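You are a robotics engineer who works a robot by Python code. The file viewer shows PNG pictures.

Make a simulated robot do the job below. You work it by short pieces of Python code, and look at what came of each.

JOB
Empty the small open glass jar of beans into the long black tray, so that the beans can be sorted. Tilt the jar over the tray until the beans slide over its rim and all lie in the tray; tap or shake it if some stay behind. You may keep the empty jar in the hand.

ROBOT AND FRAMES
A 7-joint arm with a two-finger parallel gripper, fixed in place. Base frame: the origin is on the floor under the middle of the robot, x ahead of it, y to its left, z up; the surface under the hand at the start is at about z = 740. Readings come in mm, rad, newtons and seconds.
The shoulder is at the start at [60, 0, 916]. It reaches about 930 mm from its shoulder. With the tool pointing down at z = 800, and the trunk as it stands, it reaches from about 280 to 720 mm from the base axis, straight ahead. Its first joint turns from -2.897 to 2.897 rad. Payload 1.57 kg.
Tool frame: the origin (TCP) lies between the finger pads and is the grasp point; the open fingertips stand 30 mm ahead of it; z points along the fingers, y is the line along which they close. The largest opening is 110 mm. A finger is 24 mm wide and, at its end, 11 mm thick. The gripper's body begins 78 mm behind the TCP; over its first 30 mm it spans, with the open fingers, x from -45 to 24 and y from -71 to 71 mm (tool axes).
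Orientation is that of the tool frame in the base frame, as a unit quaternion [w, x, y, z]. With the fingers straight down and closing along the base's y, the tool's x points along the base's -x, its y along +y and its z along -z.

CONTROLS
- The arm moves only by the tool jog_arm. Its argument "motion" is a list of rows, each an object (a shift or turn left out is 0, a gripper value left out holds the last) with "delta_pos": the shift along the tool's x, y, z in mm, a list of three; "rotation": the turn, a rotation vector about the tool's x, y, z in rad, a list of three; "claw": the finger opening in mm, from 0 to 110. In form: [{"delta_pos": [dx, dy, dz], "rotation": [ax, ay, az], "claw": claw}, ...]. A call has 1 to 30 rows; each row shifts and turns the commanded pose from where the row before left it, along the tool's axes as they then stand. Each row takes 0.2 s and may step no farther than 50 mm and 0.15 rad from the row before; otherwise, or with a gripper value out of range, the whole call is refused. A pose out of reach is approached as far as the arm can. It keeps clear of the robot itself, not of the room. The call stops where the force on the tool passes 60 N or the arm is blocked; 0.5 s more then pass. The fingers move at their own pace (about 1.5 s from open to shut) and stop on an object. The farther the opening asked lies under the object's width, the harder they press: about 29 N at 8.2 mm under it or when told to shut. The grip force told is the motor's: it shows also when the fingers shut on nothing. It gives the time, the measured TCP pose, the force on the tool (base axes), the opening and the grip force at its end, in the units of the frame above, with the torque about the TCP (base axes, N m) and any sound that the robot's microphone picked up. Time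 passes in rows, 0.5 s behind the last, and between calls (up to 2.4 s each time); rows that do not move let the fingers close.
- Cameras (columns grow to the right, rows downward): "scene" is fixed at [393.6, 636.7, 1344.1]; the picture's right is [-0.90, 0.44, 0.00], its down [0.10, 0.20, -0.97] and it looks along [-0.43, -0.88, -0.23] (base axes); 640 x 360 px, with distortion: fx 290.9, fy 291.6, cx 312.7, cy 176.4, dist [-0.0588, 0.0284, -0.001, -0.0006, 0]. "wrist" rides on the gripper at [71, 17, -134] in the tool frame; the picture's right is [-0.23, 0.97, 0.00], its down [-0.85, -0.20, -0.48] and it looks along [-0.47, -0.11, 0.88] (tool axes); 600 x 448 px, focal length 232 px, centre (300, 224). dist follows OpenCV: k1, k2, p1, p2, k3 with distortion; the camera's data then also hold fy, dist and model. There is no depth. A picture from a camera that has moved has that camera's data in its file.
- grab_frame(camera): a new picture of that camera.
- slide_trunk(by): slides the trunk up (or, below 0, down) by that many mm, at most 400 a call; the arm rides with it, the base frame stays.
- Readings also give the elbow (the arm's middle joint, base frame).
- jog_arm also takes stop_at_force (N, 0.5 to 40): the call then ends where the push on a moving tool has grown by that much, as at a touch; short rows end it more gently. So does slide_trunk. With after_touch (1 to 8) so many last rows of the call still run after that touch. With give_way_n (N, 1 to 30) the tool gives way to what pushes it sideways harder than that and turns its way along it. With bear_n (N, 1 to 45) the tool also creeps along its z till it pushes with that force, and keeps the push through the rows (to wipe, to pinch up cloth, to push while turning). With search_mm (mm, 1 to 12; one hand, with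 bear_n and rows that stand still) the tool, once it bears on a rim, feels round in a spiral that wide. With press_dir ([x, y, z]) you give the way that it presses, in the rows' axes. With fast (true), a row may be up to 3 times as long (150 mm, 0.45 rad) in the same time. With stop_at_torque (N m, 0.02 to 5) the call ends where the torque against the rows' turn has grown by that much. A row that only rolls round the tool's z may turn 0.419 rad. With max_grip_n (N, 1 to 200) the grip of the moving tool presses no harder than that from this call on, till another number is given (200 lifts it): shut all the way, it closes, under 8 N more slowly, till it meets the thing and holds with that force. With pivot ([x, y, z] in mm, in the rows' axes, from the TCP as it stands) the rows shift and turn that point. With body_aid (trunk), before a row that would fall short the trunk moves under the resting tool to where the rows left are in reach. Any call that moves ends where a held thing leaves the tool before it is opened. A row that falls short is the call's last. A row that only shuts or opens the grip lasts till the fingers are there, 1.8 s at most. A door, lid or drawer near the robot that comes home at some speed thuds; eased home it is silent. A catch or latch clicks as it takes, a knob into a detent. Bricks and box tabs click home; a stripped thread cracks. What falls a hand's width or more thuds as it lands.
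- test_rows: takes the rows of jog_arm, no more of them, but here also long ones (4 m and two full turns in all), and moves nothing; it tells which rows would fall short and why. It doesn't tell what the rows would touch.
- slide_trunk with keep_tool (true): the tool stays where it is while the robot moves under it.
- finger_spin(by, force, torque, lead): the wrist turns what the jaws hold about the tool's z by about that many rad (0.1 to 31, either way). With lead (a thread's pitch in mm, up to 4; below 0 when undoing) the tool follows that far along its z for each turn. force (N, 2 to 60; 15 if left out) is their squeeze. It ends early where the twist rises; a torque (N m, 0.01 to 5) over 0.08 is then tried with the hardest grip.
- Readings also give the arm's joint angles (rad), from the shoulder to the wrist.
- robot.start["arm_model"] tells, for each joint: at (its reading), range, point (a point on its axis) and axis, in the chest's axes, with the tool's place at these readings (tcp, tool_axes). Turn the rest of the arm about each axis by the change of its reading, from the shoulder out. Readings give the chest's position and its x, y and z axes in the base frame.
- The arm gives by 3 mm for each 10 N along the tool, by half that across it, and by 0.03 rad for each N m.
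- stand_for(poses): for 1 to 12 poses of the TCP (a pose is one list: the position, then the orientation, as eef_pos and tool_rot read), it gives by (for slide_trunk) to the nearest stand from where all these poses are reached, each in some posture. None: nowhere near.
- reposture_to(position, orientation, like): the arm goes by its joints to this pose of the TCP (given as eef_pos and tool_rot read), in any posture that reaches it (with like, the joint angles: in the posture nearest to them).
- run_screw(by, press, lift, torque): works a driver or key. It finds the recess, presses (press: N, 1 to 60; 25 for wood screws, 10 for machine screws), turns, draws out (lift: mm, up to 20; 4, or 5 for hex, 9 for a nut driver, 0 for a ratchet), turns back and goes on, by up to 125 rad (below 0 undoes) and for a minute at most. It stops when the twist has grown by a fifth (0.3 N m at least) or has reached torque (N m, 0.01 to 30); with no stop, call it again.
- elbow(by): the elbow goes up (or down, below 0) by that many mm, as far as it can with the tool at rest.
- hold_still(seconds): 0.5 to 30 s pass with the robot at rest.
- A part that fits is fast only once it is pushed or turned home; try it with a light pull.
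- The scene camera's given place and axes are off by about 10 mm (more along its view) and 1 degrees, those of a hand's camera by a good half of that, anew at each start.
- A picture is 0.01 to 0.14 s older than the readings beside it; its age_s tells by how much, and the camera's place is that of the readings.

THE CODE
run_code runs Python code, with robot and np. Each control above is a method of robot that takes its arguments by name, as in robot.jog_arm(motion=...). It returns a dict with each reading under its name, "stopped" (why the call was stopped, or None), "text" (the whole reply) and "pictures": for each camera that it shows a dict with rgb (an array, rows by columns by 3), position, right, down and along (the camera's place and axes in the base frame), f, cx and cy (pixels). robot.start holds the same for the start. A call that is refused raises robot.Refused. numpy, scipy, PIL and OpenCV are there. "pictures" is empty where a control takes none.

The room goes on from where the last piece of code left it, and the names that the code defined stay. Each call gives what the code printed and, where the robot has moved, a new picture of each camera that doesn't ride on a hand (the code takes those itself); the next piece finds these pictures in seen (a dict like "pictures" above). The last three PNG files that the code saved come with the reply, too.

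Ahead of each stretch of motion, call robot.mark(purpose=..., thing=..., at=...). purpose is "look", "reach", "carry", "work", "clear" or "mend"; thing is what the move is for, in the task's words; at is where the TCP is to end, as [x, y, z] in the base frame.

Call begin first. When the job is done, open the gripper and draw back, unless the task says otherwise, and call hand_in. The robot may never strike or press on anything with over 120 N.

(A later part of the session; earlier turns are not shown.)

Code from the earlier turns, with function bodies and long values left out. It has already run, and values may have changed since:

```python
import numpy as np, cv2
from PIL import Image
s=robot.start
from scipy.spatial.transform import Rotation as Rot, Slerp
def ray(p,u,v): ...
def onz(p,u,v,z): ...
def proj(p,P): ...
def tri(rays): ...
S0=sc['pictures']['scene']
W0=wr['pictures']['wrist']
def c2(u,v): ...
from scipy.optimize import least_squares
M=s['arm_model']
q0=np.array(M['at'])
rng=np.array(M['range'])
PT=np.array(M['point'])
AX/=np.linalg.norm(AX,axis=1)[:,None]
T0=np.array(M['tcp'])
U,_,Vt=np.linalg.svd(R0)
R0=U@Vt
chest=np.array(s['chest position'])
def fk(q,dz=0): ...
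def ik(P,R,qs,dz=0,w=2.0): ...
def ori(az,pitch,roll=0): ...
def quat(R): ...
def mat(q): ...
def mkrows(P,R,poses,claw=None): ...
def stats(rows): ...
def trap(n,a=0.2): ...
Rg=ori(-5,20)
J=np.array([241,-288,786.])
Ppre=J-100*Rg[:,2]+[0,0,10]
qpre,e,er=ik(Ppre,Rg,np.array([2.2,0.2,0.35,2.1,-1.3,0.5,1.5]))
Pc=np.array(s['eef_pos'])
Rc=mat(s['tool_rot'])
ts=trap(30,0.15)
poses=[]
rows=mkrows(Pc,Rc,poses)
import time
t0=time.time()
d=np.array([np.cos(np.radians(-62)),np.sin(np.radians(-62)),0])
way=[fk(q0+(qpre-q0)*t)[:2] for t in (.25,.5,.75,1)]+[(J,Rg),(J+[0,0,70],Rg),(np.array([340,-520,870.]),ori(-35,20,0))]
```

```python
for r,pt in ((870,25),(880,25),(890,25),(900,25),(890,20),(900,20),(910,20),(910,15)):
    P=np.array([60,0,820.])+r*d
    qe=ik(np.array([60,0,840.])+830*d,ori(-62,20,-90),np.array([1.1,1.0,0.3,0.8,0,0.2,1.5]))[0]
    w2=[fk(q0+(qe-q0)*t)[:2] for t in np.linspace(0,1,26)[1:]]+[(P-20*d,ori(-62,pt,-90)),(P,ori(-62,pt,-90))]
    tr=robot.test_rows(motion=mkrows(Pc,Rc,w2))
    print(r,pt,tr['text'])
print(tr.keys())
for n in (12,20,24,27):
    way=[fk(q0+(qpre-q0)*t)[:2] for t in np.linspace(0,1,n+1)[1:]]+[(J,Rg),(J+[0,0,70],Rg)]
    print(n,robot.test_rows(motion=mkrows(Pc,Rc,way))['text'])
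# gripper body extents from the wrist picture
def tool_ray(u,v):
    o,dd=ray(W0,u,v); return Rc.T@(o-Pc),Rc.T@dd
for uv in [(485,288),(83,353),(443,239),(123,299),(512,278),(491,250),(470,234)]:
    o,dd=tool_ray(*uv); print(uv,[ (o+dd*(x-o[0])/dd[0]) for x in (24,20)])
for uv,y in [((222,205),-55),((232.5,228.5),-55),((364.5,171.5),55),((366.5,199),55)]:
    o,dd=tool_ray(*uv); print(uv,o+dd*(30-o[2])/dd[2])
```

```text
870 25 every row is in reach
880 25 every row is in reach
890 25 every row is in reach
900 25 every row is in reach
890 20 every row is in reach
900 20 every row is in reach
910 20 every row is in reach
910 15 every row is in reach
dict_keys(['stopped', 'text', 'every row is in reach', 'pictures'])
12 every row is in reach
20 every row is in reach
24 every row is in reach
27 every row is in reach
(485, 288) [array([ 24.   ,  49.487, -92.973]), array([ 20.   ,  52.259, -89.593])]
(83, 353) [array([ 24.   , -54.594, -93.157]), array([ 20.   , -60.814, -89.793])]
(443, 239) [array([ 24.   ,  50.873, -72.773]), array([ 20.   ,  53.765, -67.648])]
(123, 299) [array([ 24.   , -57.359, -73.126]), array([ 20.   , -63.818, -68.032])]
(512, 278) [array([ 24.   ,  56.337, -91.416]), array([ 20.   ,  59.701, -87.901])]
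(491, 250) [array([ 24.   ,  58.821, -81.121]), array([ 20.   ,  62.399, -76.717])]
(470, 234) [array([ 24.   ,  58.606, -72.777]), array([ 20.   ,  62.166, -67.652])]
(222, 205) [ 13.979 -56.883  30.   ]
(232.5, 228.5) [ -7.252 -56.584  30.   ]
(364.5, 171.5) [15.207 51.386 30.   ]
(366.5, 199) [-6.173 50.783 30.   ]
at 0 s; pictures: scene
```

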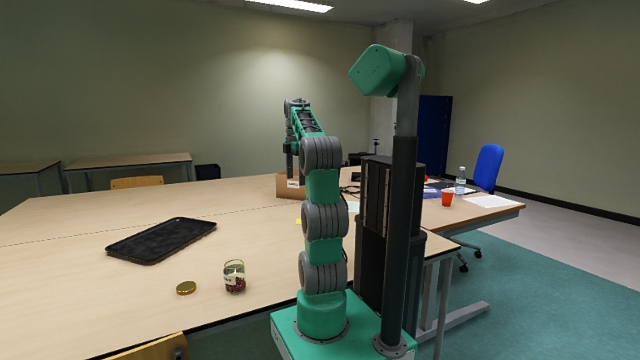

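```python
GP=np.array([[x,y,30] for x in(-12,12) for y in(-66,66)]+[[x,y,z] for x in(-45,24) for y in(-71,71) for z in(-78,-108)]+[[90,y,z] for y in(-10,45) for z in(-120,-160)],float)
def lowest(P,R): return (P+GP@R.T)[:,2].min()
Ppre=J-105*Rg[:,2]+[0,0,20]
poses=[];q=q0.copy()
C=np.array([20,-300,890.])
for t in trap(30,0.14):
    tt=t+0.10*t*(1-t)
    R=ori(180-185*tt,90-66*tt**2)
    P=(1-tt)**2*Pc+2*tt*(1-tt)*C+tt**2*Ppre
    q,e,er=ik(P,R,q)
    poses.append((P,R)); print(round(t,2),P,q,round(e,1),round(lowest(P,R)))
rows=mkrows(Pc,Rc,poses);print(stats(rows))
print(robot.test_rows(motion=rows)['text'])
print(robot.test_rows(motion=mkrows(Pc,Rc,poses[2:]+[(J,Rg),(J+[0,0,70],Rg)]))['text'])
```

```text
0.0 [ -24.74  -369.588 1102.032] [ 1.796 -0.111  0.15   1.306  0.     1.797 -1.78 ] 0.0 1072
0.02 [ -23.337 -367.472 1095.588] [ 1.794 -0.13   0.159  1.334 -0.002  1.778 -1.727] 0.0 1066
0.04 [ -20.927 -364.007 1085.055] [ 1.791 -0.161  0.175  1.378 -0.013  1.749 -1.631] 0.0 1055
0.07 [ -17.407 -359.286 1070.736] [ 1.789 -0.202  0.199  1.433 -0.052  1.711 -1.477] 0.0 1041
0.11 [ -12.959 -353.818 1054.201] [ 1.798 -0.254  0.251  1.474 -0.163  1.675 -1.24 ] 0.0 1024
0.15 [  -8.274 -348.562 1038.361] [ 1.817 -0.342  0.401  1.436 -0.34   1.659 -0.948] 0.0 1008
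0.19 [  -3.358 -343.514 1023.204] [ 1.825 -0.448  0.608  1.344 -0.48   1.667 -0.683] 0.0 993
0.23 [   1.784 -338.671 1008.718] [ 1.818 -0.533  0.781  1.264 -0.557  1.683 -0.467] 0.0 978
0.27 [   7.146 -334.028  994.891] [ 1.803 -0.594  0.908  1.208 -0.59   1.702 -0.288] 0.0 964
0.31 [  12.722 -329.582  981.709] [ 1.783 -0.632  0.995  1.178 -0.588  1.718 -0.138] 0.0 950
0.35 [  18.507 -325.33   969.162] [ 1.76  -0.65   1.044  1.172 -0.556  1.73  -0.017] 0.0 938
0.38 [  24.495 -321.267  957.237] [ 1.735 -0.648  1.057  1.19  -0.489  1.736  0.071] 0.0 926
0.42 [  30.681 -317.391  945.921] [ 1.706 -0.626  1.033  1.234 -0.375  1.733  0.114] 0.0 914
0.46 [  37.059 -313.698  935.205] [ 1.664 -0.593  0.992  1.288 -0.162  1.728  0.069] 0.0 903
0.5 [  43.623 -310.184  925.075] [ 1.608 -0.605  1.069  1.238  0.147  1.758 -0.061] 0.0 893
0.54 [  50.369 -306.845  915.52 ] [ 1.576 -0.617  1.177  1.149  0.382  1.805 -0.144] 0.0 883
0.58 [  57.29  -303.679  906.528] [ 1.563 -0.615  1.27   1.064  0.565  1.856 -0.196] 0.0 874
0.62 [  64.381 -300.682  898.088] [ 1.563 -0.606  1.349  0.988  0.72   1.91  -0.235] 0.0 866
0.65 [  71.638 -297.851  890.189] [ 1.573 -0.595  1.418  0.925  0.856  1.967 -0.268] 0.0 858
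0.69 [  79.055 -295.181  882.82 ] [ 1.581 -0.514  1.363  0.961  1.063  2.007 -0.383] 0.0 851
0.73 [  86.626 -292.67   875.968] [ 1.583 -0.197  0.922  1.265  1.466  2.007 -0.724] 5.1 845
0.77 [  94.346 -290.315  869.624] [ 1.602 -0.231  0.991  1.234  1.466  2.007 -0.648] 18.2 839
0.81 [ 102.211 -288.112  863.775] [ 1.622 -0.286  1.08   1.193  1.466  2.007 -0.573] 31.7 834
0.85 [ 110.215 -286.057  858.412] [ 1.64  -0.369  1.2    1.137  1.466  2.007 -0.493] 44.6 830
0.89 [ 118.354 -284.149  853.523] [ 1.642 -0.514  1.388  1.041  1.466  2.007 -0.383] 53.3 826
0.93 [ 126.621 -282.382  849.097] [ 1.601 -0.756  1.658  0.894  1.466  2.007 -0.195] 50.2 823
0.96 [ 133.606 -281.017  845.756] [ 1.598 -0.8    1.658  0.902  1.466  2.007 -0.102] 59.2 821
0.98 [ 138.646 -280.1    843.558] [ 1.587 -0.844  1.658  0.908  1.466  2.007 -0.019] 66.2 820
1.0 [ 141.69  -279.573  842.314] [ 1.574 -0.88   1.658  0.912  1.466  2.007  0.04 ] 71.2 819
1.0 [ 142.708 -279.401  841.912] [ 1.569 -0.893  1.658  0.915  1.466  2.007  0.062] 73.1 819
(30, np.float64(17.974523394275067), np.float64(0.13723643392222284))
would fall short: row 20, 21, 22, 23, 24, 25, 26, 27, 28, 29 (row 20: the arm would meet the robot's body; short by 11.0 mm and 0.14 rad; another posture of the arm reaches the last pose; with body_aid the robot looks for a place from which the rows are in reach)
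would fall short: row 18, 19, 20, 21, 22, 23, 24, 25, 26, 27, 28, 29, 30 (row 18: the arm would meet the robot's body; short by 5.0 mm and 0.052 rad; another posture of the arm reaches the last pose; with body_aid the robot looks for a place from which the rows are in reach)
at 0 s; pictures: scene
```

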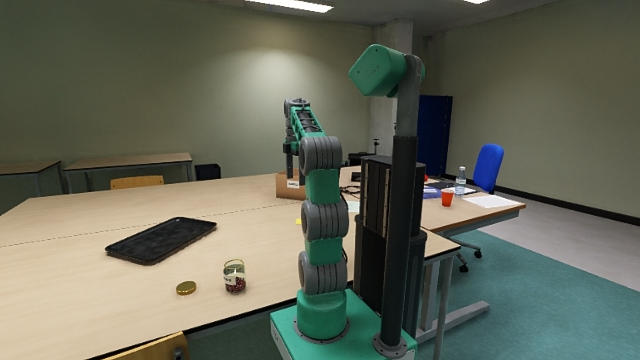

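```python
for Ppre,pt in (((140,-279,870),35),((140,-279,870),30),((140,-279,890),32)):
    Ppre=np.array(Ppre,float);Rpre=ori(-5,pt)
    qpre,e,er=ik(Ppre,Rpre,np.array([2.2,0.1,0.3,2.1,-1.3,0.5,1.5]))
    print(Ppre,pt,qpre,round(e,2))
    print([ (int(fk(q0+(qpre-q0)*t)[0][2]),int(lowest(*fk(q0+(qpre-q0)*t)[:2]))) for t in np.linspace(0,1,11)])
    cam={'position':Ppre+Rpre@(Rc.T@(W0['position']-Pc)),**{k:Rpre@Rc.T@W0[k] for k in('right','down','along')},'f':231.9,'cx':300,'cy':224}
    print(proj(cam,np.array([[241,-288,740],[241,-288,835],[710,-778,760],[402,-1083,760],[212,-879,760],[521,-576,760]])).round().tolist())
```

```text
[ 140. -279.  870.] 35 [ 2.264 -0.07   0.218  2.292 -1.37   0.813  1.99 ] 0.01
[(1103, 1073), (1063, 1032), (1022, 991), (982, 949), (944, 906), (909, 867), (881, 832), (862, 808), (853, 799), (855, 810), (869, 842)]
[[308.0, 199.0], [292.0, 148.0], [483.0, -59.0], [844.0, -73.0], [861.0, 49.0], [428.0, 15.0]]
[ 140. -279.  870.] 30 [ 2.3   -0.007  0.241  2.279 -1.428  0.794  1.962] 0.01
[(1103, 1073), (1060, 1029), (1016, 984), (973, 939), (932, 894), (897, 852), (869, 817), (850, 795), (844, 789), (850, 805), (869, 844)]
[[310.0, 209.0], [295.0, 157.0], [474.0, -22.0], [816.0, -40.0], [853.0, 65.0], [425.0, 41.0]]
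[ 140. -279.  890.] 32 [ 2.288 -0.037  0.177  2.286 -1.466  0.811  2.055] 0.02
[(1103, 1073), (1063, 1033), (1023, 992), (984, 951), (946, 909), (913, 870), (887, 837), (870, 815), (865, 810), (871, 826), (889, 863)]
[[311.0, 213.0], [298.0, 167.0], [473.0, -23.0], [803.0, -32.0], [823.0, 78.0], [423.0, 44.0]]
at 0 s; pictures: none, as the robot has not moved
```

```python
Ppre=np.array([145,-280,858.]);Rpre=ori(-5,34)
qpre,e,er=ik(Ppre,Rpre,np.array([2.2,0.1,0.3,2.1,-1.3,0.5,1.5]))
low=min(lowest(*fk(q0+(qpre-q0)*t)[:2]) for t in np.linspace(0,1,41)); print(qpre,low)
assert low>775
robot.mark(purpose='reach',thing='small open glass jar of beans',at=[241,-288,786])
r=robot.reposture_to(position=[float(x) for x in Ppre],orientation=quat(Rpre),like=[float(x) for x in qpre])
print(r['text'])
def shot(cam,n=4):
    ps=[robot.grab_frame(camera=cam)['pictures'][cam] for i in range(n)]
    p=dict(ps[-1]);p['rgb']=np.mean([x['rgb'].astype(float) for x in ps],0).astype(np.uint8);return p
W1=shot('wrist');r1=r
Image.fromarray(W1['rgb']).resize((1800,1344),Image.BICUBIC).save('w1.png')
print({k:v for k,v in W1.items() if k!='rgb'})
```

```text
[ 2.253 -0.051  0.241  2.3   -1.338  0.787  1.939] 787.7056663690478
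clock: 4.2
eef_pos: [145.6, -280.5, 858.1]
tool_rot: [0.019, 0.882, -0.04, 0.469]
ft_force: [0.7, -0.1, 0.1]
ft_torque: [0.01, -0.01, 0.01]
opening: 110.0
grip_force: 0.1
joint angles: [2.25, -0.003, 0.155, 2.346, -1.328, 0.784, 1.934]
elbow: [22.0, -46.9, 1222.4]
trunk travel left (down, up): [-323.0, 267.0]
chest position: [-0.2, -0.8, 915.6]
chest axes: [[1.0, 0.0, 0.0], [0.0, 1.0, -0.0001], [0.0, 0.0001, 1.0]]
{'position': array([  73.8, -290.7,  991.7]), 'right': array([-0.213, -0.958, -0.192]), 'down': array([-0.854,  0.279, -0.439]), 'along': array([ 0.474,  0.07 , -0.877]), 'f': 231.9, 'cx': 300.0, 'cy': 224.0, 'age_s': 0.041}
at 4 s; pictures: scene, w1.png
```

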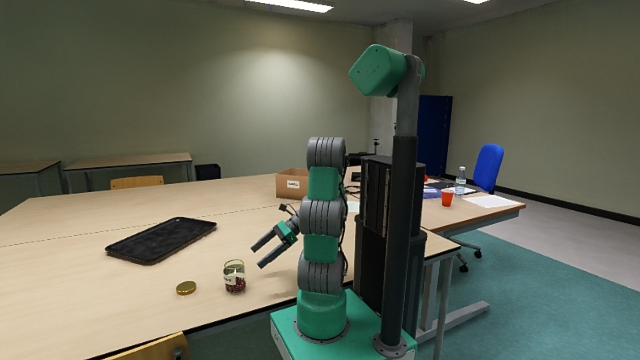

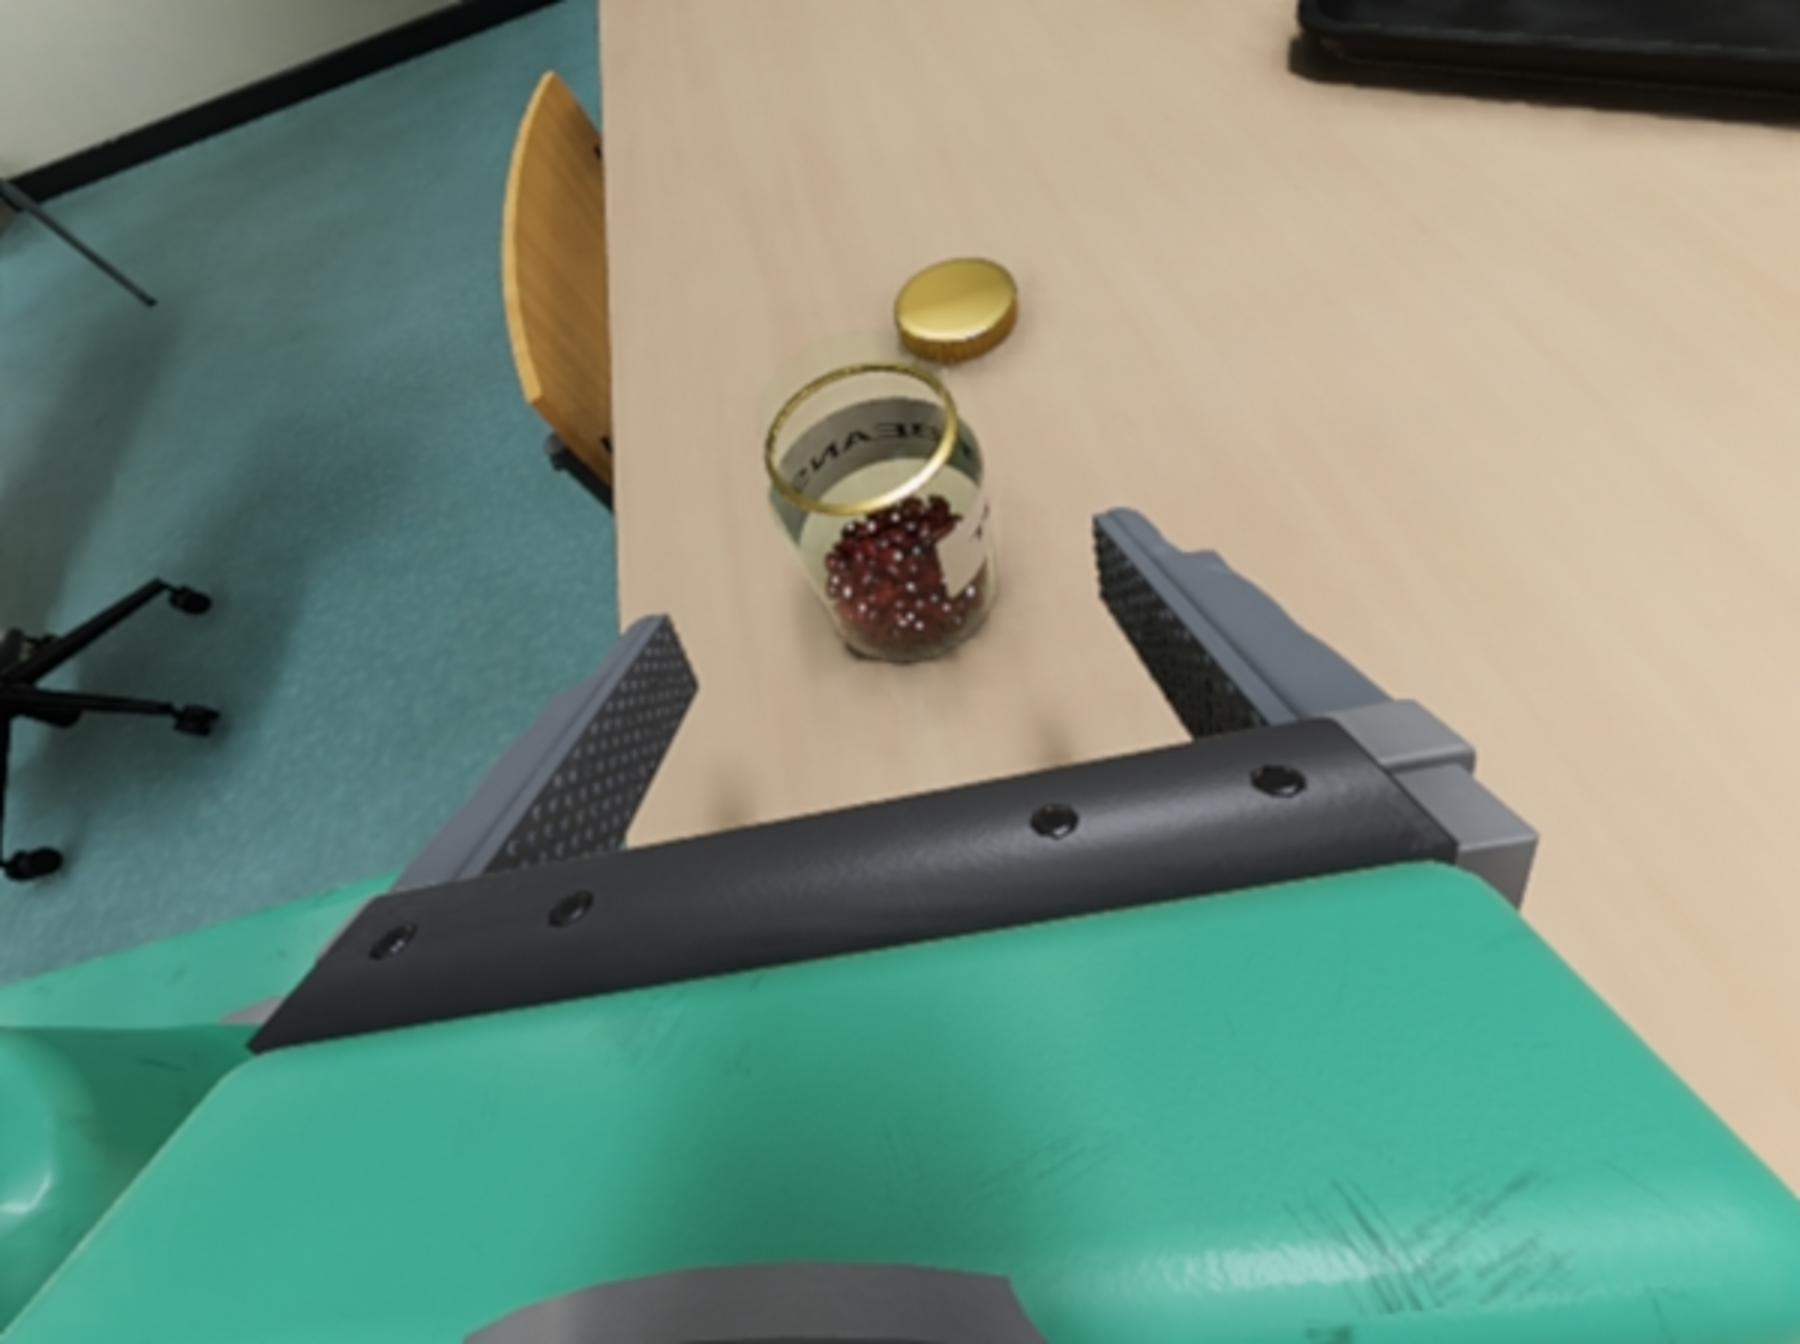

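```python
W1=shot('wrist',10);S1=shot('scene',8)
def crop(p,x0,y0,x1,y1,k,name,gain=None,gamma=None):
    a=p['rgb'][y0:y1,x0:x1].astype(float)
    if gain: m=np.median(a.reshape(-1,3),0); a=(a-m)*gain+150
    if gamma: a=255*(a/255)**gamma
    im=Image.fromarray(np.clip(a,0,255).astype(np.uint8)).resize(((x1-x0)*k,(y1-y0)*k),Image.BICUBIC); im.save(name); return im
crop(W1,235,75,355,235,8,'a.png')
crop(W1,235,75,355,235,8,'b.png',gain=5)
crop(S1,165,195,315,305,10,'c.png')
```

```text
at 4 s; pictures: a.png, b.png, c.png
```

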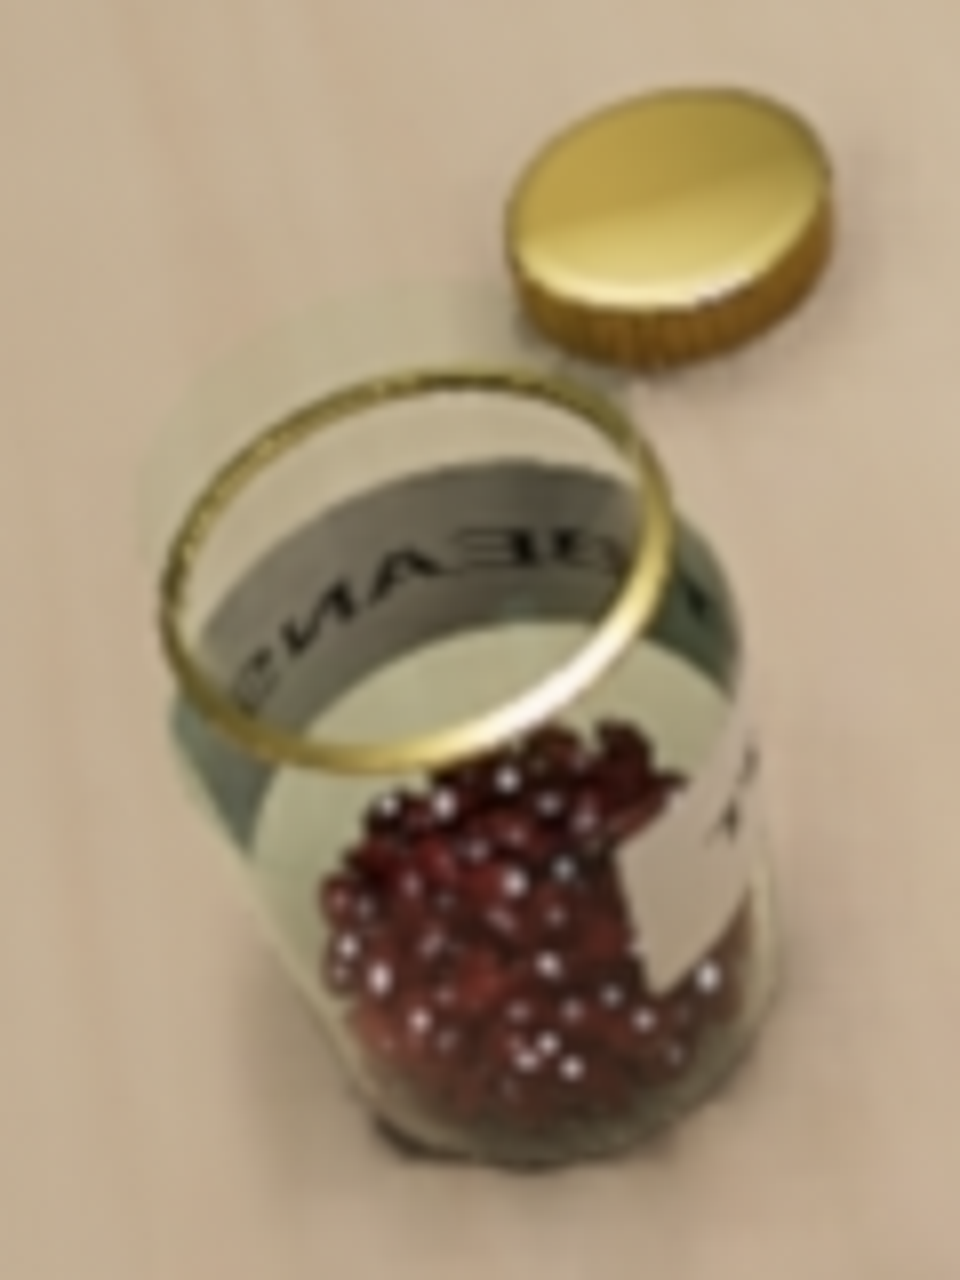

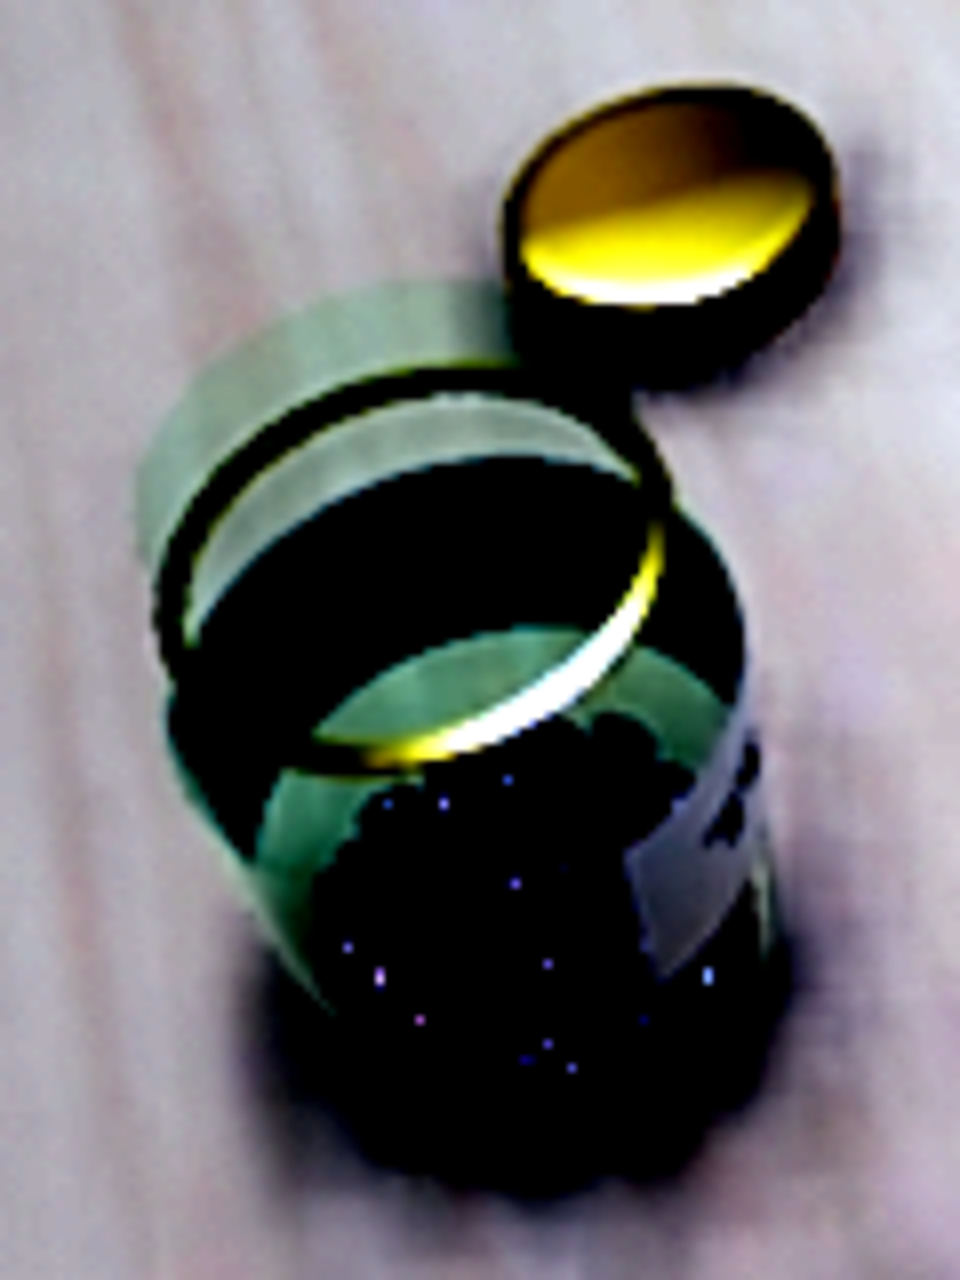

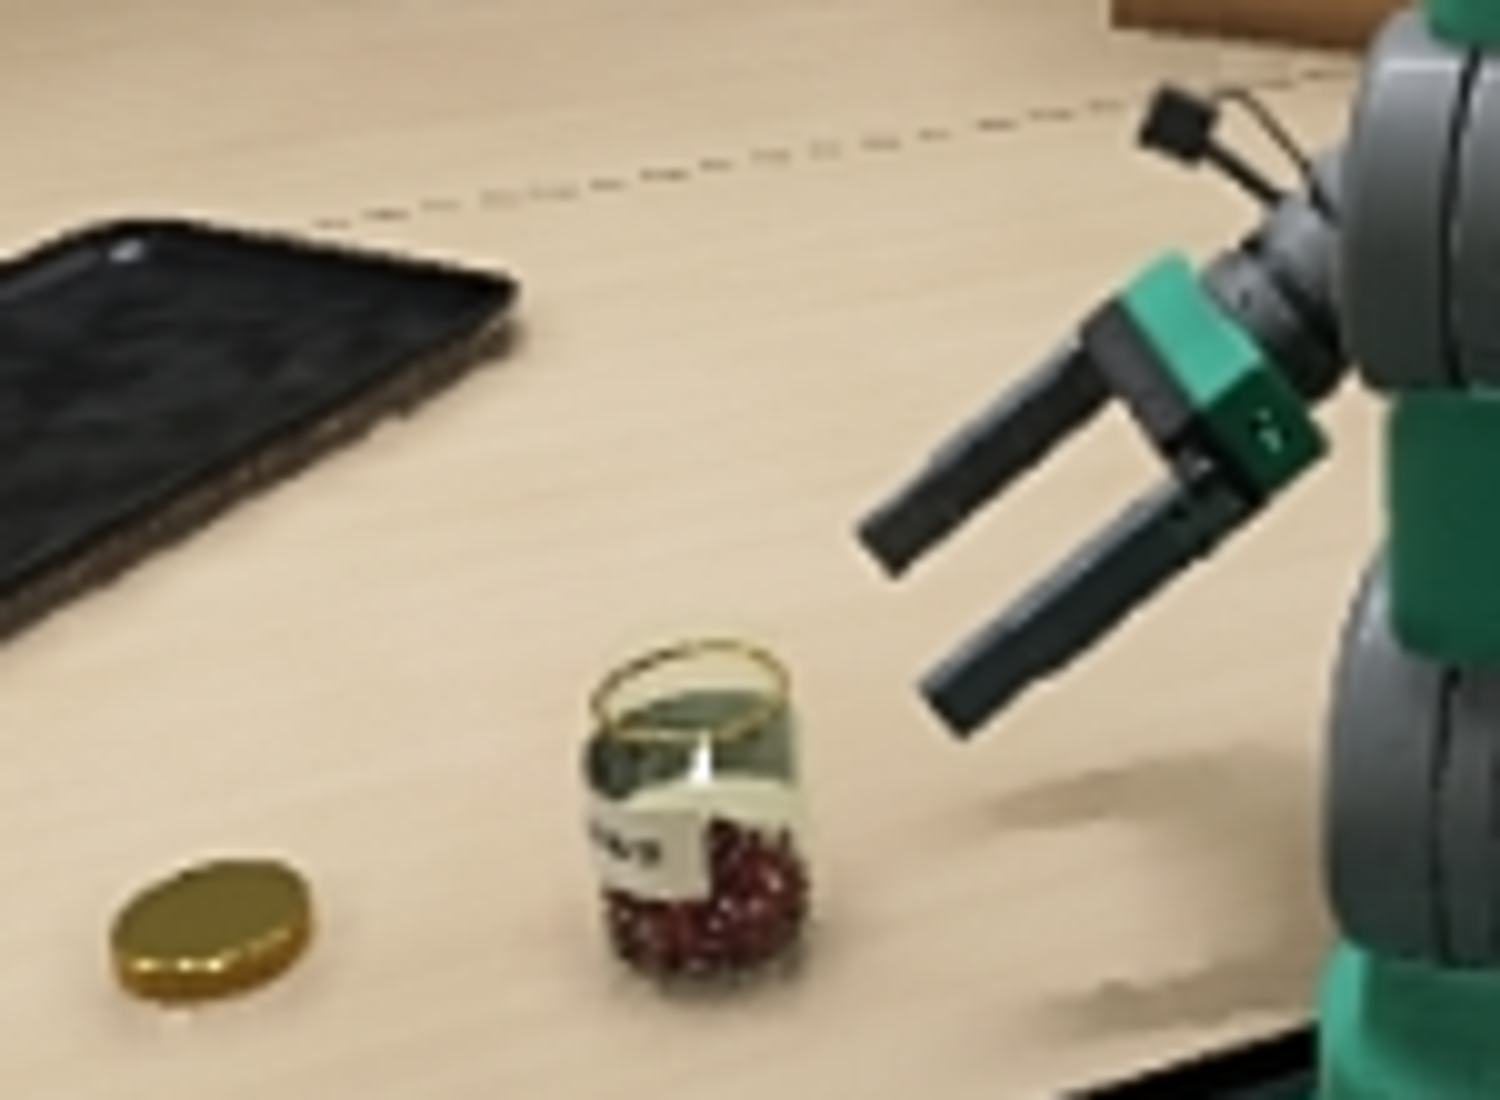

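```python
def px(pts,o,k): return (np.array(pts,float)+.0)/k+np.array(o)   # continuous pixel coords
P0_,R0_=np.array(s['eef_pos']),mat(s['tool_rot']); P1,R1=np.array(r1['eef_pos']),mat(r1['tool_rot'])
def adj(p,e):
    B=np.c_[p['right'],p['down'],p['along']]; B2=B@Rot.from_rotvec(e[3:6]).as_matrix()
    o=dict(p); o.update(position=np.array(p['position'])+B@e[:3],right=B2[:,0],down=B2[:,1],along=B2[:,2]); return o
th=np.linspace(0,2*np.pi,181)
def circ(x,y,z,r): return np.c_[x+r*np.cos(th),y+r*np.sin(th),z+0*th]
def dcurve(p,C,uv):
    c=proj(p,C); a=c[:-1];b=c[1:];ab=b-a;out=[]
    for u in uv:
        t=np.clip(((u-a)*ab).sum(1)/((ab*ab).sum(1)+1e-12),0,1); dd=u-(a+t[:,None]*ab); n=np.linalg.norm(dd,axis=1); i=n.argmin()
        out.append(n[i]*np.sign(ab[i,0]*dd[i,1]-ab[i,1]*dd[i,0]))
    return np.array(out)
def trayc(cx,cy,a,L,W,z,rc):
    pts=[]
    for k,(sx,sy) in enumerate([(1,1),(-1,1),(-1,-1),(1,-1)]):
        for t in np.linspace(0,np.pi/2,8)+k*np.pi/2: pts.append([sx*(L/2-rc)+rc*np.cos(t),sy*(W/2-rc)+rc*np.sin(t)])
    pts=np.array(pts+[pts[0]]); pts=np.concatenate([np.linspace(pts[i],pts[i+1],12 if i%8==7 else 1,endpoint=False) for i in range(32)]+[pts[:1]])
    Rm=np.array([[np.cos(a),-np.sin(a)],[np.sin(a),np.cos(a)]]); return np.c_[pts@Rm.T+[cx,cy],np.full(len(pts),z)]
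ringW=px([(170,610),(195,525),(250,455),(330,403),(420,380),(500,378),(580,398),(635,450),(662,520),(640,600),(590,665),(520,715),(440,752),(360,760),(270,745),(200,690)],(235,75),8)
topW=px([(137,490),(160,420),(220,355),(300,305),(400,281),(470,280)],(235,75),8)
baseW=px([(345,1050),(400,1130),(520,1168),(620,1150),(700,1100),(760,1020),(778,960)],(235,75),8)
ringS=px([(312,245),(350,200),(420,168),(500,152),(570,158),(615,205),(590,255),(520,290),(440,300),(360,295)],(205,250),16)
ringW0=px([(365,635),(420,570),(480,537),(560,527),(630,545)],(325,210),14)
lidW=px([(510,230),(545,155),(620,103),(700,88),(780,108),(825,175),(795,245),(730,290),(640,308),(555,290)],(235,75),8)
lidS=px([(113,935),(150,890),(200,866),(250,859),(295,872),(310,905),(285,940),(230,962),(170,967)],(165,195),10)
edgeW1=px([(598,0),(605,200),(613,480),(620,620)],(0,0),3);edgeW0=px([(1222,0),(1228,540)],(0,0),3)
edgeS=np.r_[px([(0,462),(415,337)],(250,260),9),px([(260,1075),(1380,740)],(0,0),3)]
seamW0=px([(0,588),(325,942)],(0,0),3);seamS=px([(10,268),(520,187),(865,140),(1510,40)],(90,200),8)
trayS=px([(122,390),(300,300),(500,210),(660,143),(720,135),(860,155),(1000,177),(1017,192),(900,272),(700,388),(560,472),(470,497),(300,452),(170,417)],(90,200),8)
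trayW1=px([(1298,10),(1340,37),(1550,50),(1800,64)],(0,0),3);trayW0=px([(385,885),(402,842),(420,830)],(0,0),3)
noteW=px([(293,313),(163,287)],(0,0),3);noteS=px([(458,942),(460,888)],(250,130),10)
def line(y,m,z,x0=-800,x1=1300): x=np.linspace(x0,x1,40); return np.c_[x,y+m*x,z+0*x]
def res(v,extra=None):
    es,ew=v[:6],v[6:12]; zt,jx,jy,zr,rr,ztop,rb,lx,ly,lz,lr,ey,em,sy=v[12:26]; tr=v[26:33]
    S=adj(S0,es);A=adj(W0,ew);B=adj(W1,ew);o=[es[:3]/[8,8,15],es[3:]/0.015,ew[:3]/4,ew[3:]/0.009,[(zt-740)/3,(tr[6]-28)/8,(tr[5]-zt-24)/8]]
    o+=[(proj(S,P1+np.array([[0,59,30],[0,-59,30]])@R1.T)-px([(875,552),(940,712)],(165,195),10)).ravel()/.5,(proj(S,P0_+R0_@[0,-57,30])-px([(400,485)],(250,130),10)).ravel()/.6]
    o+=[(proj(A,P0_+np.array([[0,-55,30],[0,55,30]])@R0_.T)-[(227.2,216.7),(365.5,185.2)]).ravel()/1.5]
    rg=circ(jx,jy,zr,rr);ld=circ(lx,ly,lz,lr)
    o+=[dcurve(B,rg,ringW)/.7,dcurve(S,rg,ringS)/.5,dcurve(A,rg,ringW0)/.7,dcurve(B,circ(jx,jy,ztop,rr-1),topW),dcurve(B,circ(jx,jy,zt+2,rb),baseW)/2,dcurve(B,ld,lidW),dcurve(S,ld,lidS)/.7]
    o+=[dcurve(B,line(ey,em,zt,50),edgeW1),dcurve(A,line(ey,em,zt,-400),edgeW0),dcurve(S,line(ey,em,zt),edgeS)/.7,dcurve(A,line(sy,em,zt,-400),seamW0),dcurve(S,line(sy,em,zt),seamS)/.7]
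    T=trayc(*tr);o+=[dcurve(S,T,trayS)/.7,dcurve(B,T,trayW1)/1.5,dcurve(A,T,trayW0)/1.5]
    o+=[(proj(S,np.array([onz(A,*u,zt) for u in noteW]))-noteS).ravel()/.7]
    if extra: o+=extra(v)
    return np.concatenate([np.ravel(x) for x in o])
v0=np.r_[np.zeros(12),740,241,-285,830,31,842,36,400,-355,755,33,-150,0,-1064,461,-829,0.78,430,270,762,28]
f=least_squares(res,v0,x_scale='jac');v=f.x
print(v[:6],v[6:12]);print(dict(zip('zt jx jy zr rr ztop rb lx ly lz lr ey em sy'.split(),v[12:26].round(2))));print('tray',v[26:33]);print(np.sqrt(np.mean(f.fun**2)),np.abs(f.fun).max())
print(np.sqrt(np.diag(np.linalg.inv(f.jac.T@f.jac)))[12:])
B=adj(W1,v[6:12]);im=np.array(crop(W1,235,75,355,235,8,'a.png'))
for C in (circ(v[13],v[14],v[15],v[16]),circ(v[13],v[14],v[17],v[16]-1),circ(v[13],v[14],v[12]+2,v[18]),circ(v[13],v[14],v[12]+45,v[18]),circ(v[13],v[14],v[12]+70,v[18])):
    cv2.polylines(im,[((proj(B,C)-[235,75])*8).astype(np.int32)],False,(0,0,255),1)
Image.fromarray(im).save('a.png')
```

```text
[-2.3   -3.387  4.815  0.     0.003  0.005] [ 4.429  1.775 -2.115 -0.006 -0.003  0.008]
{'zt': np.float64(738.4), 'jx': np.float64(242.79), 'jy': np.float64(-287.12), 'zr': np.float64(831.93), 'rr': np.float64(30.21), 'ztop': np.float64(846.9), 'rb': np.float64(36.42), 'lx': np.float64(400.14), 'ly': np.float64(-350.41), 'lz': np.float64(752.16), 'lr': np.float64(31.3), 'ey': np.float64(-148.47), 'em': np.float64(-0.0), 'sy': np.float64(-1070.25)}
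tray [ 464.112 -826.57     0.779  430.272  301.08   760.618   30.651]
0.4682265822226696 1.5433270685276221
[1.56  1.147 0.659 1.105 0.332 1.184 1.219 2.245 1.421 1.713 0.589 1.582
 0.005 6.367 4.172 5.496 0.016 4.163 5.629 2.883 6.484]
at 4 s; pictures: a.png
```

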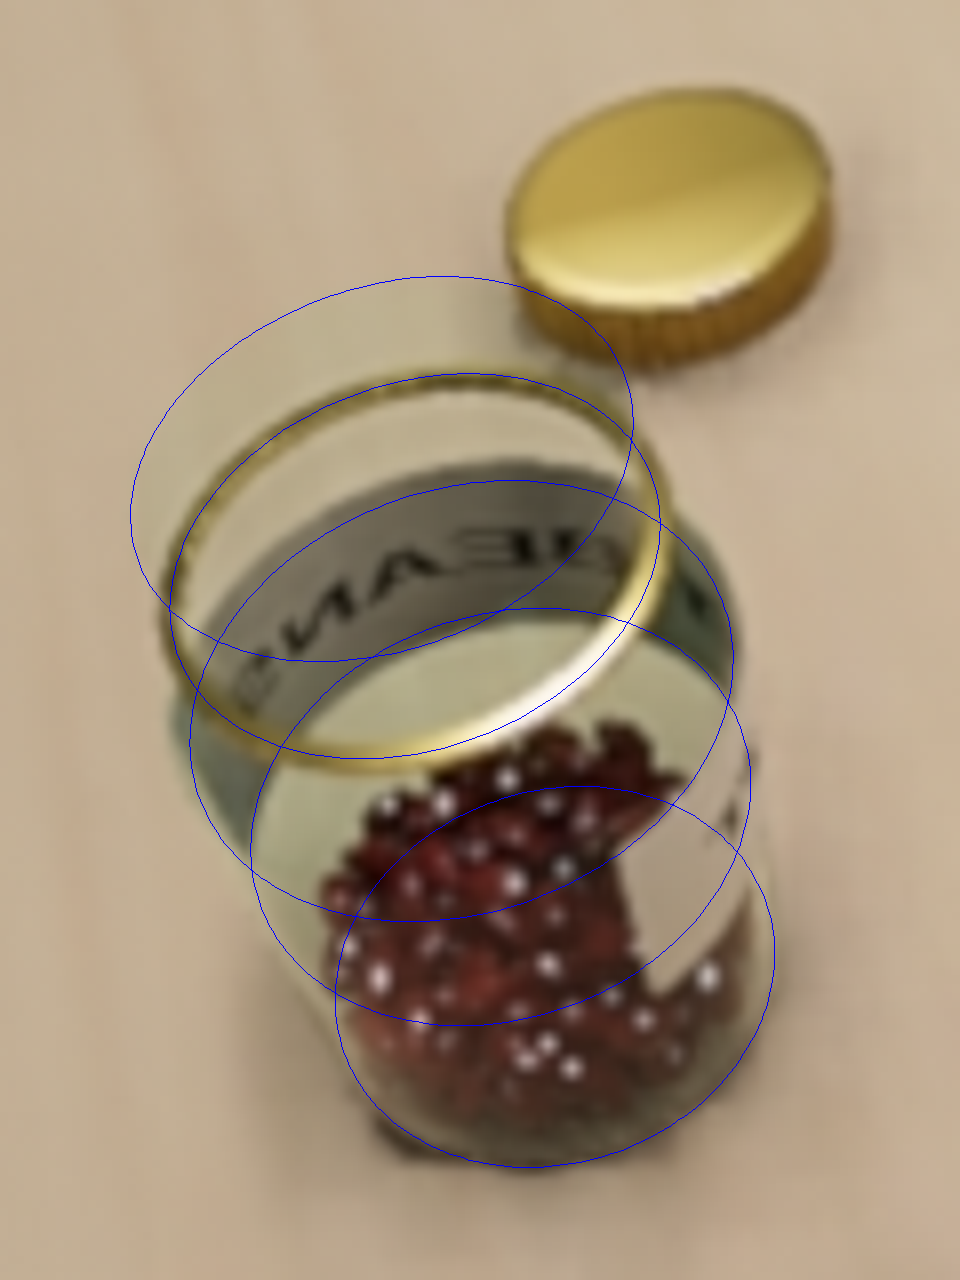

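```python
J=np.array([242.8,-287.1,790.]);PG=16;AZG=-7;Rg=ori(AZG,PG)
def bez(pts,t):
    pts=[np.array(p,float) for p in pts]
    while len(pts)>1: pts=[(1-t)*a+t*b for a,b in zip(pts[:-1],pts[1:])]
    return pts[0]
app=[(bez([P1,J-50*Rg[:,2],J],t),ori(-5+(AZG+5)*t,34+(PG-34)*t)) for t in trap(10,0.3)]
q=np.array(r1['joint angles'])
for P,R in app:
    q,e,_=ik(P,R,q);print(P,q,round(e,1),round(lowest(P,R)),(R.T@(J-P)).round(1))
qg=q.copy()
def carry(t):
    P=bez([J,J+[0,0,80],[330,-520,885],[425,-775,838]],t)
    sm=t*t*(3-2*t)
    return P,ori(AZG+(-60-AZG)*t**1.6,PG+4*sm,-45*t**4)
car=[carry(t) for t in np.linspace(0,1,15)[1:]]
for P,R in car:
    q,e,_=ik(P,R,q);print(P,q,round(e,1),round(lowest(P,R)))
tail=[(np.array([435,-805,815.]),ori(-63,22,-90)),(np.array([455,-795,830.]),ori(-62,16,-135)),(np.array([480,-785,850.]),ori(-61,8,-175))]
print(robot.test_rows(motion=mkrows(P1,R1,app+car+tail))['text'])
```

```text
[ 147.956 -280.538  855.536] [ 2.245  0.     0.162  2.35  -1.322  0.773  1.917] 0.0 829 [ -2.   -1.8 115.4]
[ 155.011 -280.688  848.121] [ 2.234  0.014  0.182  2.359 -1.307  0.744  1.884] 0.0 822 [ -2.1  -1.6 105.4]
[ 166.73  -281.053  836.682] [ 2.214  0.042  0.214  2.369 -1.289  0.694  1.834] 0.0 811 [-2.1 -1.2 89.4]
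[ 180.725 -281.683  824.472] [ 2.188  0.081  0.252  2.373 -1.275  0.635  1.78 ] 0.0 800 [-1.7 -0.8 71.2]
[ 194.648 -282.521  813.916] [ 2.16   0.125  0.288  2.37  -1.272  0.575  1.731] 0.0 790 [-1.2 -0.5 53.9]
[ 208.497 -283.569  805.015] [ 2.131  0.172  0.322  2.361 -1.276  0.516  1.688] 0.0 782 [-0.7 -0.2 37.6]
[ 222.273 -284.825  797.768] [ 2.099  0.222  0.354  2.347 -1.289  0.459  1.65 ] 0.0 776 [-0.3 -0.1 22.1]
[ 233.697 -286.031  792.993] [ 2.071  0.264  0.378  2.332 -1.305  0.412  1.622] 0.0 772 [-0.1 -0.   9.6]
[ 240.527 -286.824  790.679] [ 2.054  0.289  0.392  2.322 -1.316  0.384  1.607] 0.0 770 [-0.  -0.   2.4]
[ 242.8 -287.1  790. ] [ 2.048  0.298  0.396  2.318 -1.321  0.375  1.602] 0.0 768 [0. 0. 0.]
[ 244.106 -290.588  806.149] [ 2.042  0.251  0.37   2.343 -1.337  0.368  1.657] 0.0 784
[ 247.907 -300.745  820.315] [ 2.018  0.214  0.343  2.354 -1.346  0.332  1.723] 0.0 799
[ 254.031 -317.109  832.504] [ 1.977  0.189  0.315  2.349 -1.345  0.272  1.797] 0.0 811
[ 262.303 -339.22   842.723] [ 1.921  0.177  0.287  2.328 -1.326  0.193  1.877] 0.0 822
[ 272.55  -366.617  850.978] [ 1.854  0.177  0.259  2.291 -1.289  0.104  1.96 ] 0.0 830
[ 284.599 -398.839  857.277] [ 1.778  0.192  0.232  2.238 -1.229  0.009  2.046] 0.0 835
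[ 298.275 -435.425  861.625] [ 1.697  0.221  0.206  2.171 -1.146 -0.082  2.132] 0.0 838
[ 313.405 -475.914  864.029] [ 1.613  0.265  0.179  2.088 -1.04  -0.164  2.217] 0.0 838
[ 329.816 -519.845  864.496] [ 1.53   0.326  0.152  1.99  -0.913 -0.23   2.295] 0.0 835
[ 347.334 -566.757  863.032] [ 1.448  0.405  0.124  1.874 -0.767 -0.276  2.363] 0.0 829
[ 365.784 -616.19   859.644] [ 1.37   0.505  0.094  1.736 -0.608 -0.294  2.41 ] 0.0 820
[ 384.995 -667.682  854.338] [ 1.297  0.632  0.059  1.569 -0.442 -0.281  2.424] 0.0 808
[ 404.791 -720.772  847.121] [ 1.232  0.795  0.013  1.361 -0.278 -0.228  2.393] 0.0 793
[ 425. -775.  838.] [ 1.175  1.017 -0.053  1.079 -0.121 -0.121  2.298] 0.0 776
every row is in reach
at 4 s; pictures: scene
```

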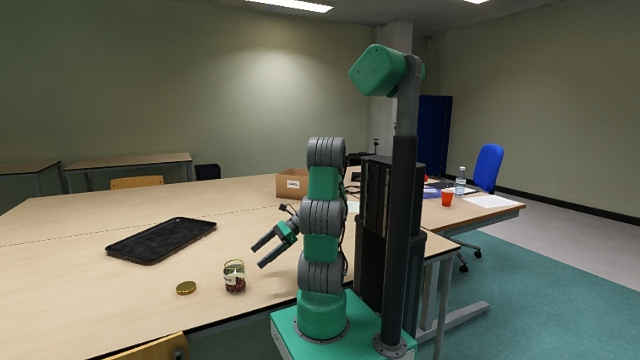

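```python
rows=mkrows(P1,R1,app,claw=110)+[{'claw':0.0}]
robot.mark(purpose='reach',thing='small open glass jar of beans',at=[float(x) for x in J])
r=robot.jog_arm(motion=rows,max_grip_n=25)
print(r['text']);r2=r
W2=shot('wrist');S2=shot('scene')
Image.fromarray(W2['rgb']).resize((1500,1120),Image.BICUBIC).save('w2.png')
crop(S2,165,215,315,315,8,'c.png')
```

```text
clock: 8.2
eef_pos: [241.3, -286.5, 791.0]
tool_rot: [0.038, 0.796, -0.045, 0.602]
ft_force: [0.6, 0.1, 1.0]
ft_torque: [0.02, 0.0, 0.01]
opening: 75.3
grip_force: 23.3
joint angles: [2.053, 0.269, 0.45, 2.281, -1.328, 0.386, 1.607]
elbow: [-18.6, -153.2, 1160.5]
joints allow a turn about the tool's z of: [1.396, -4.887]
trunk travel left (down, up): [-323.0, 267.0]
chest position: [-0.2, -0.9, 915.6]
chest axes: [[1.0, 0.0, 0.0], [0.0, 1.0, 0.0], [0.0, 0.0, 1.0]]
at 8 s; pictures: scene, w2.png, c.png
```

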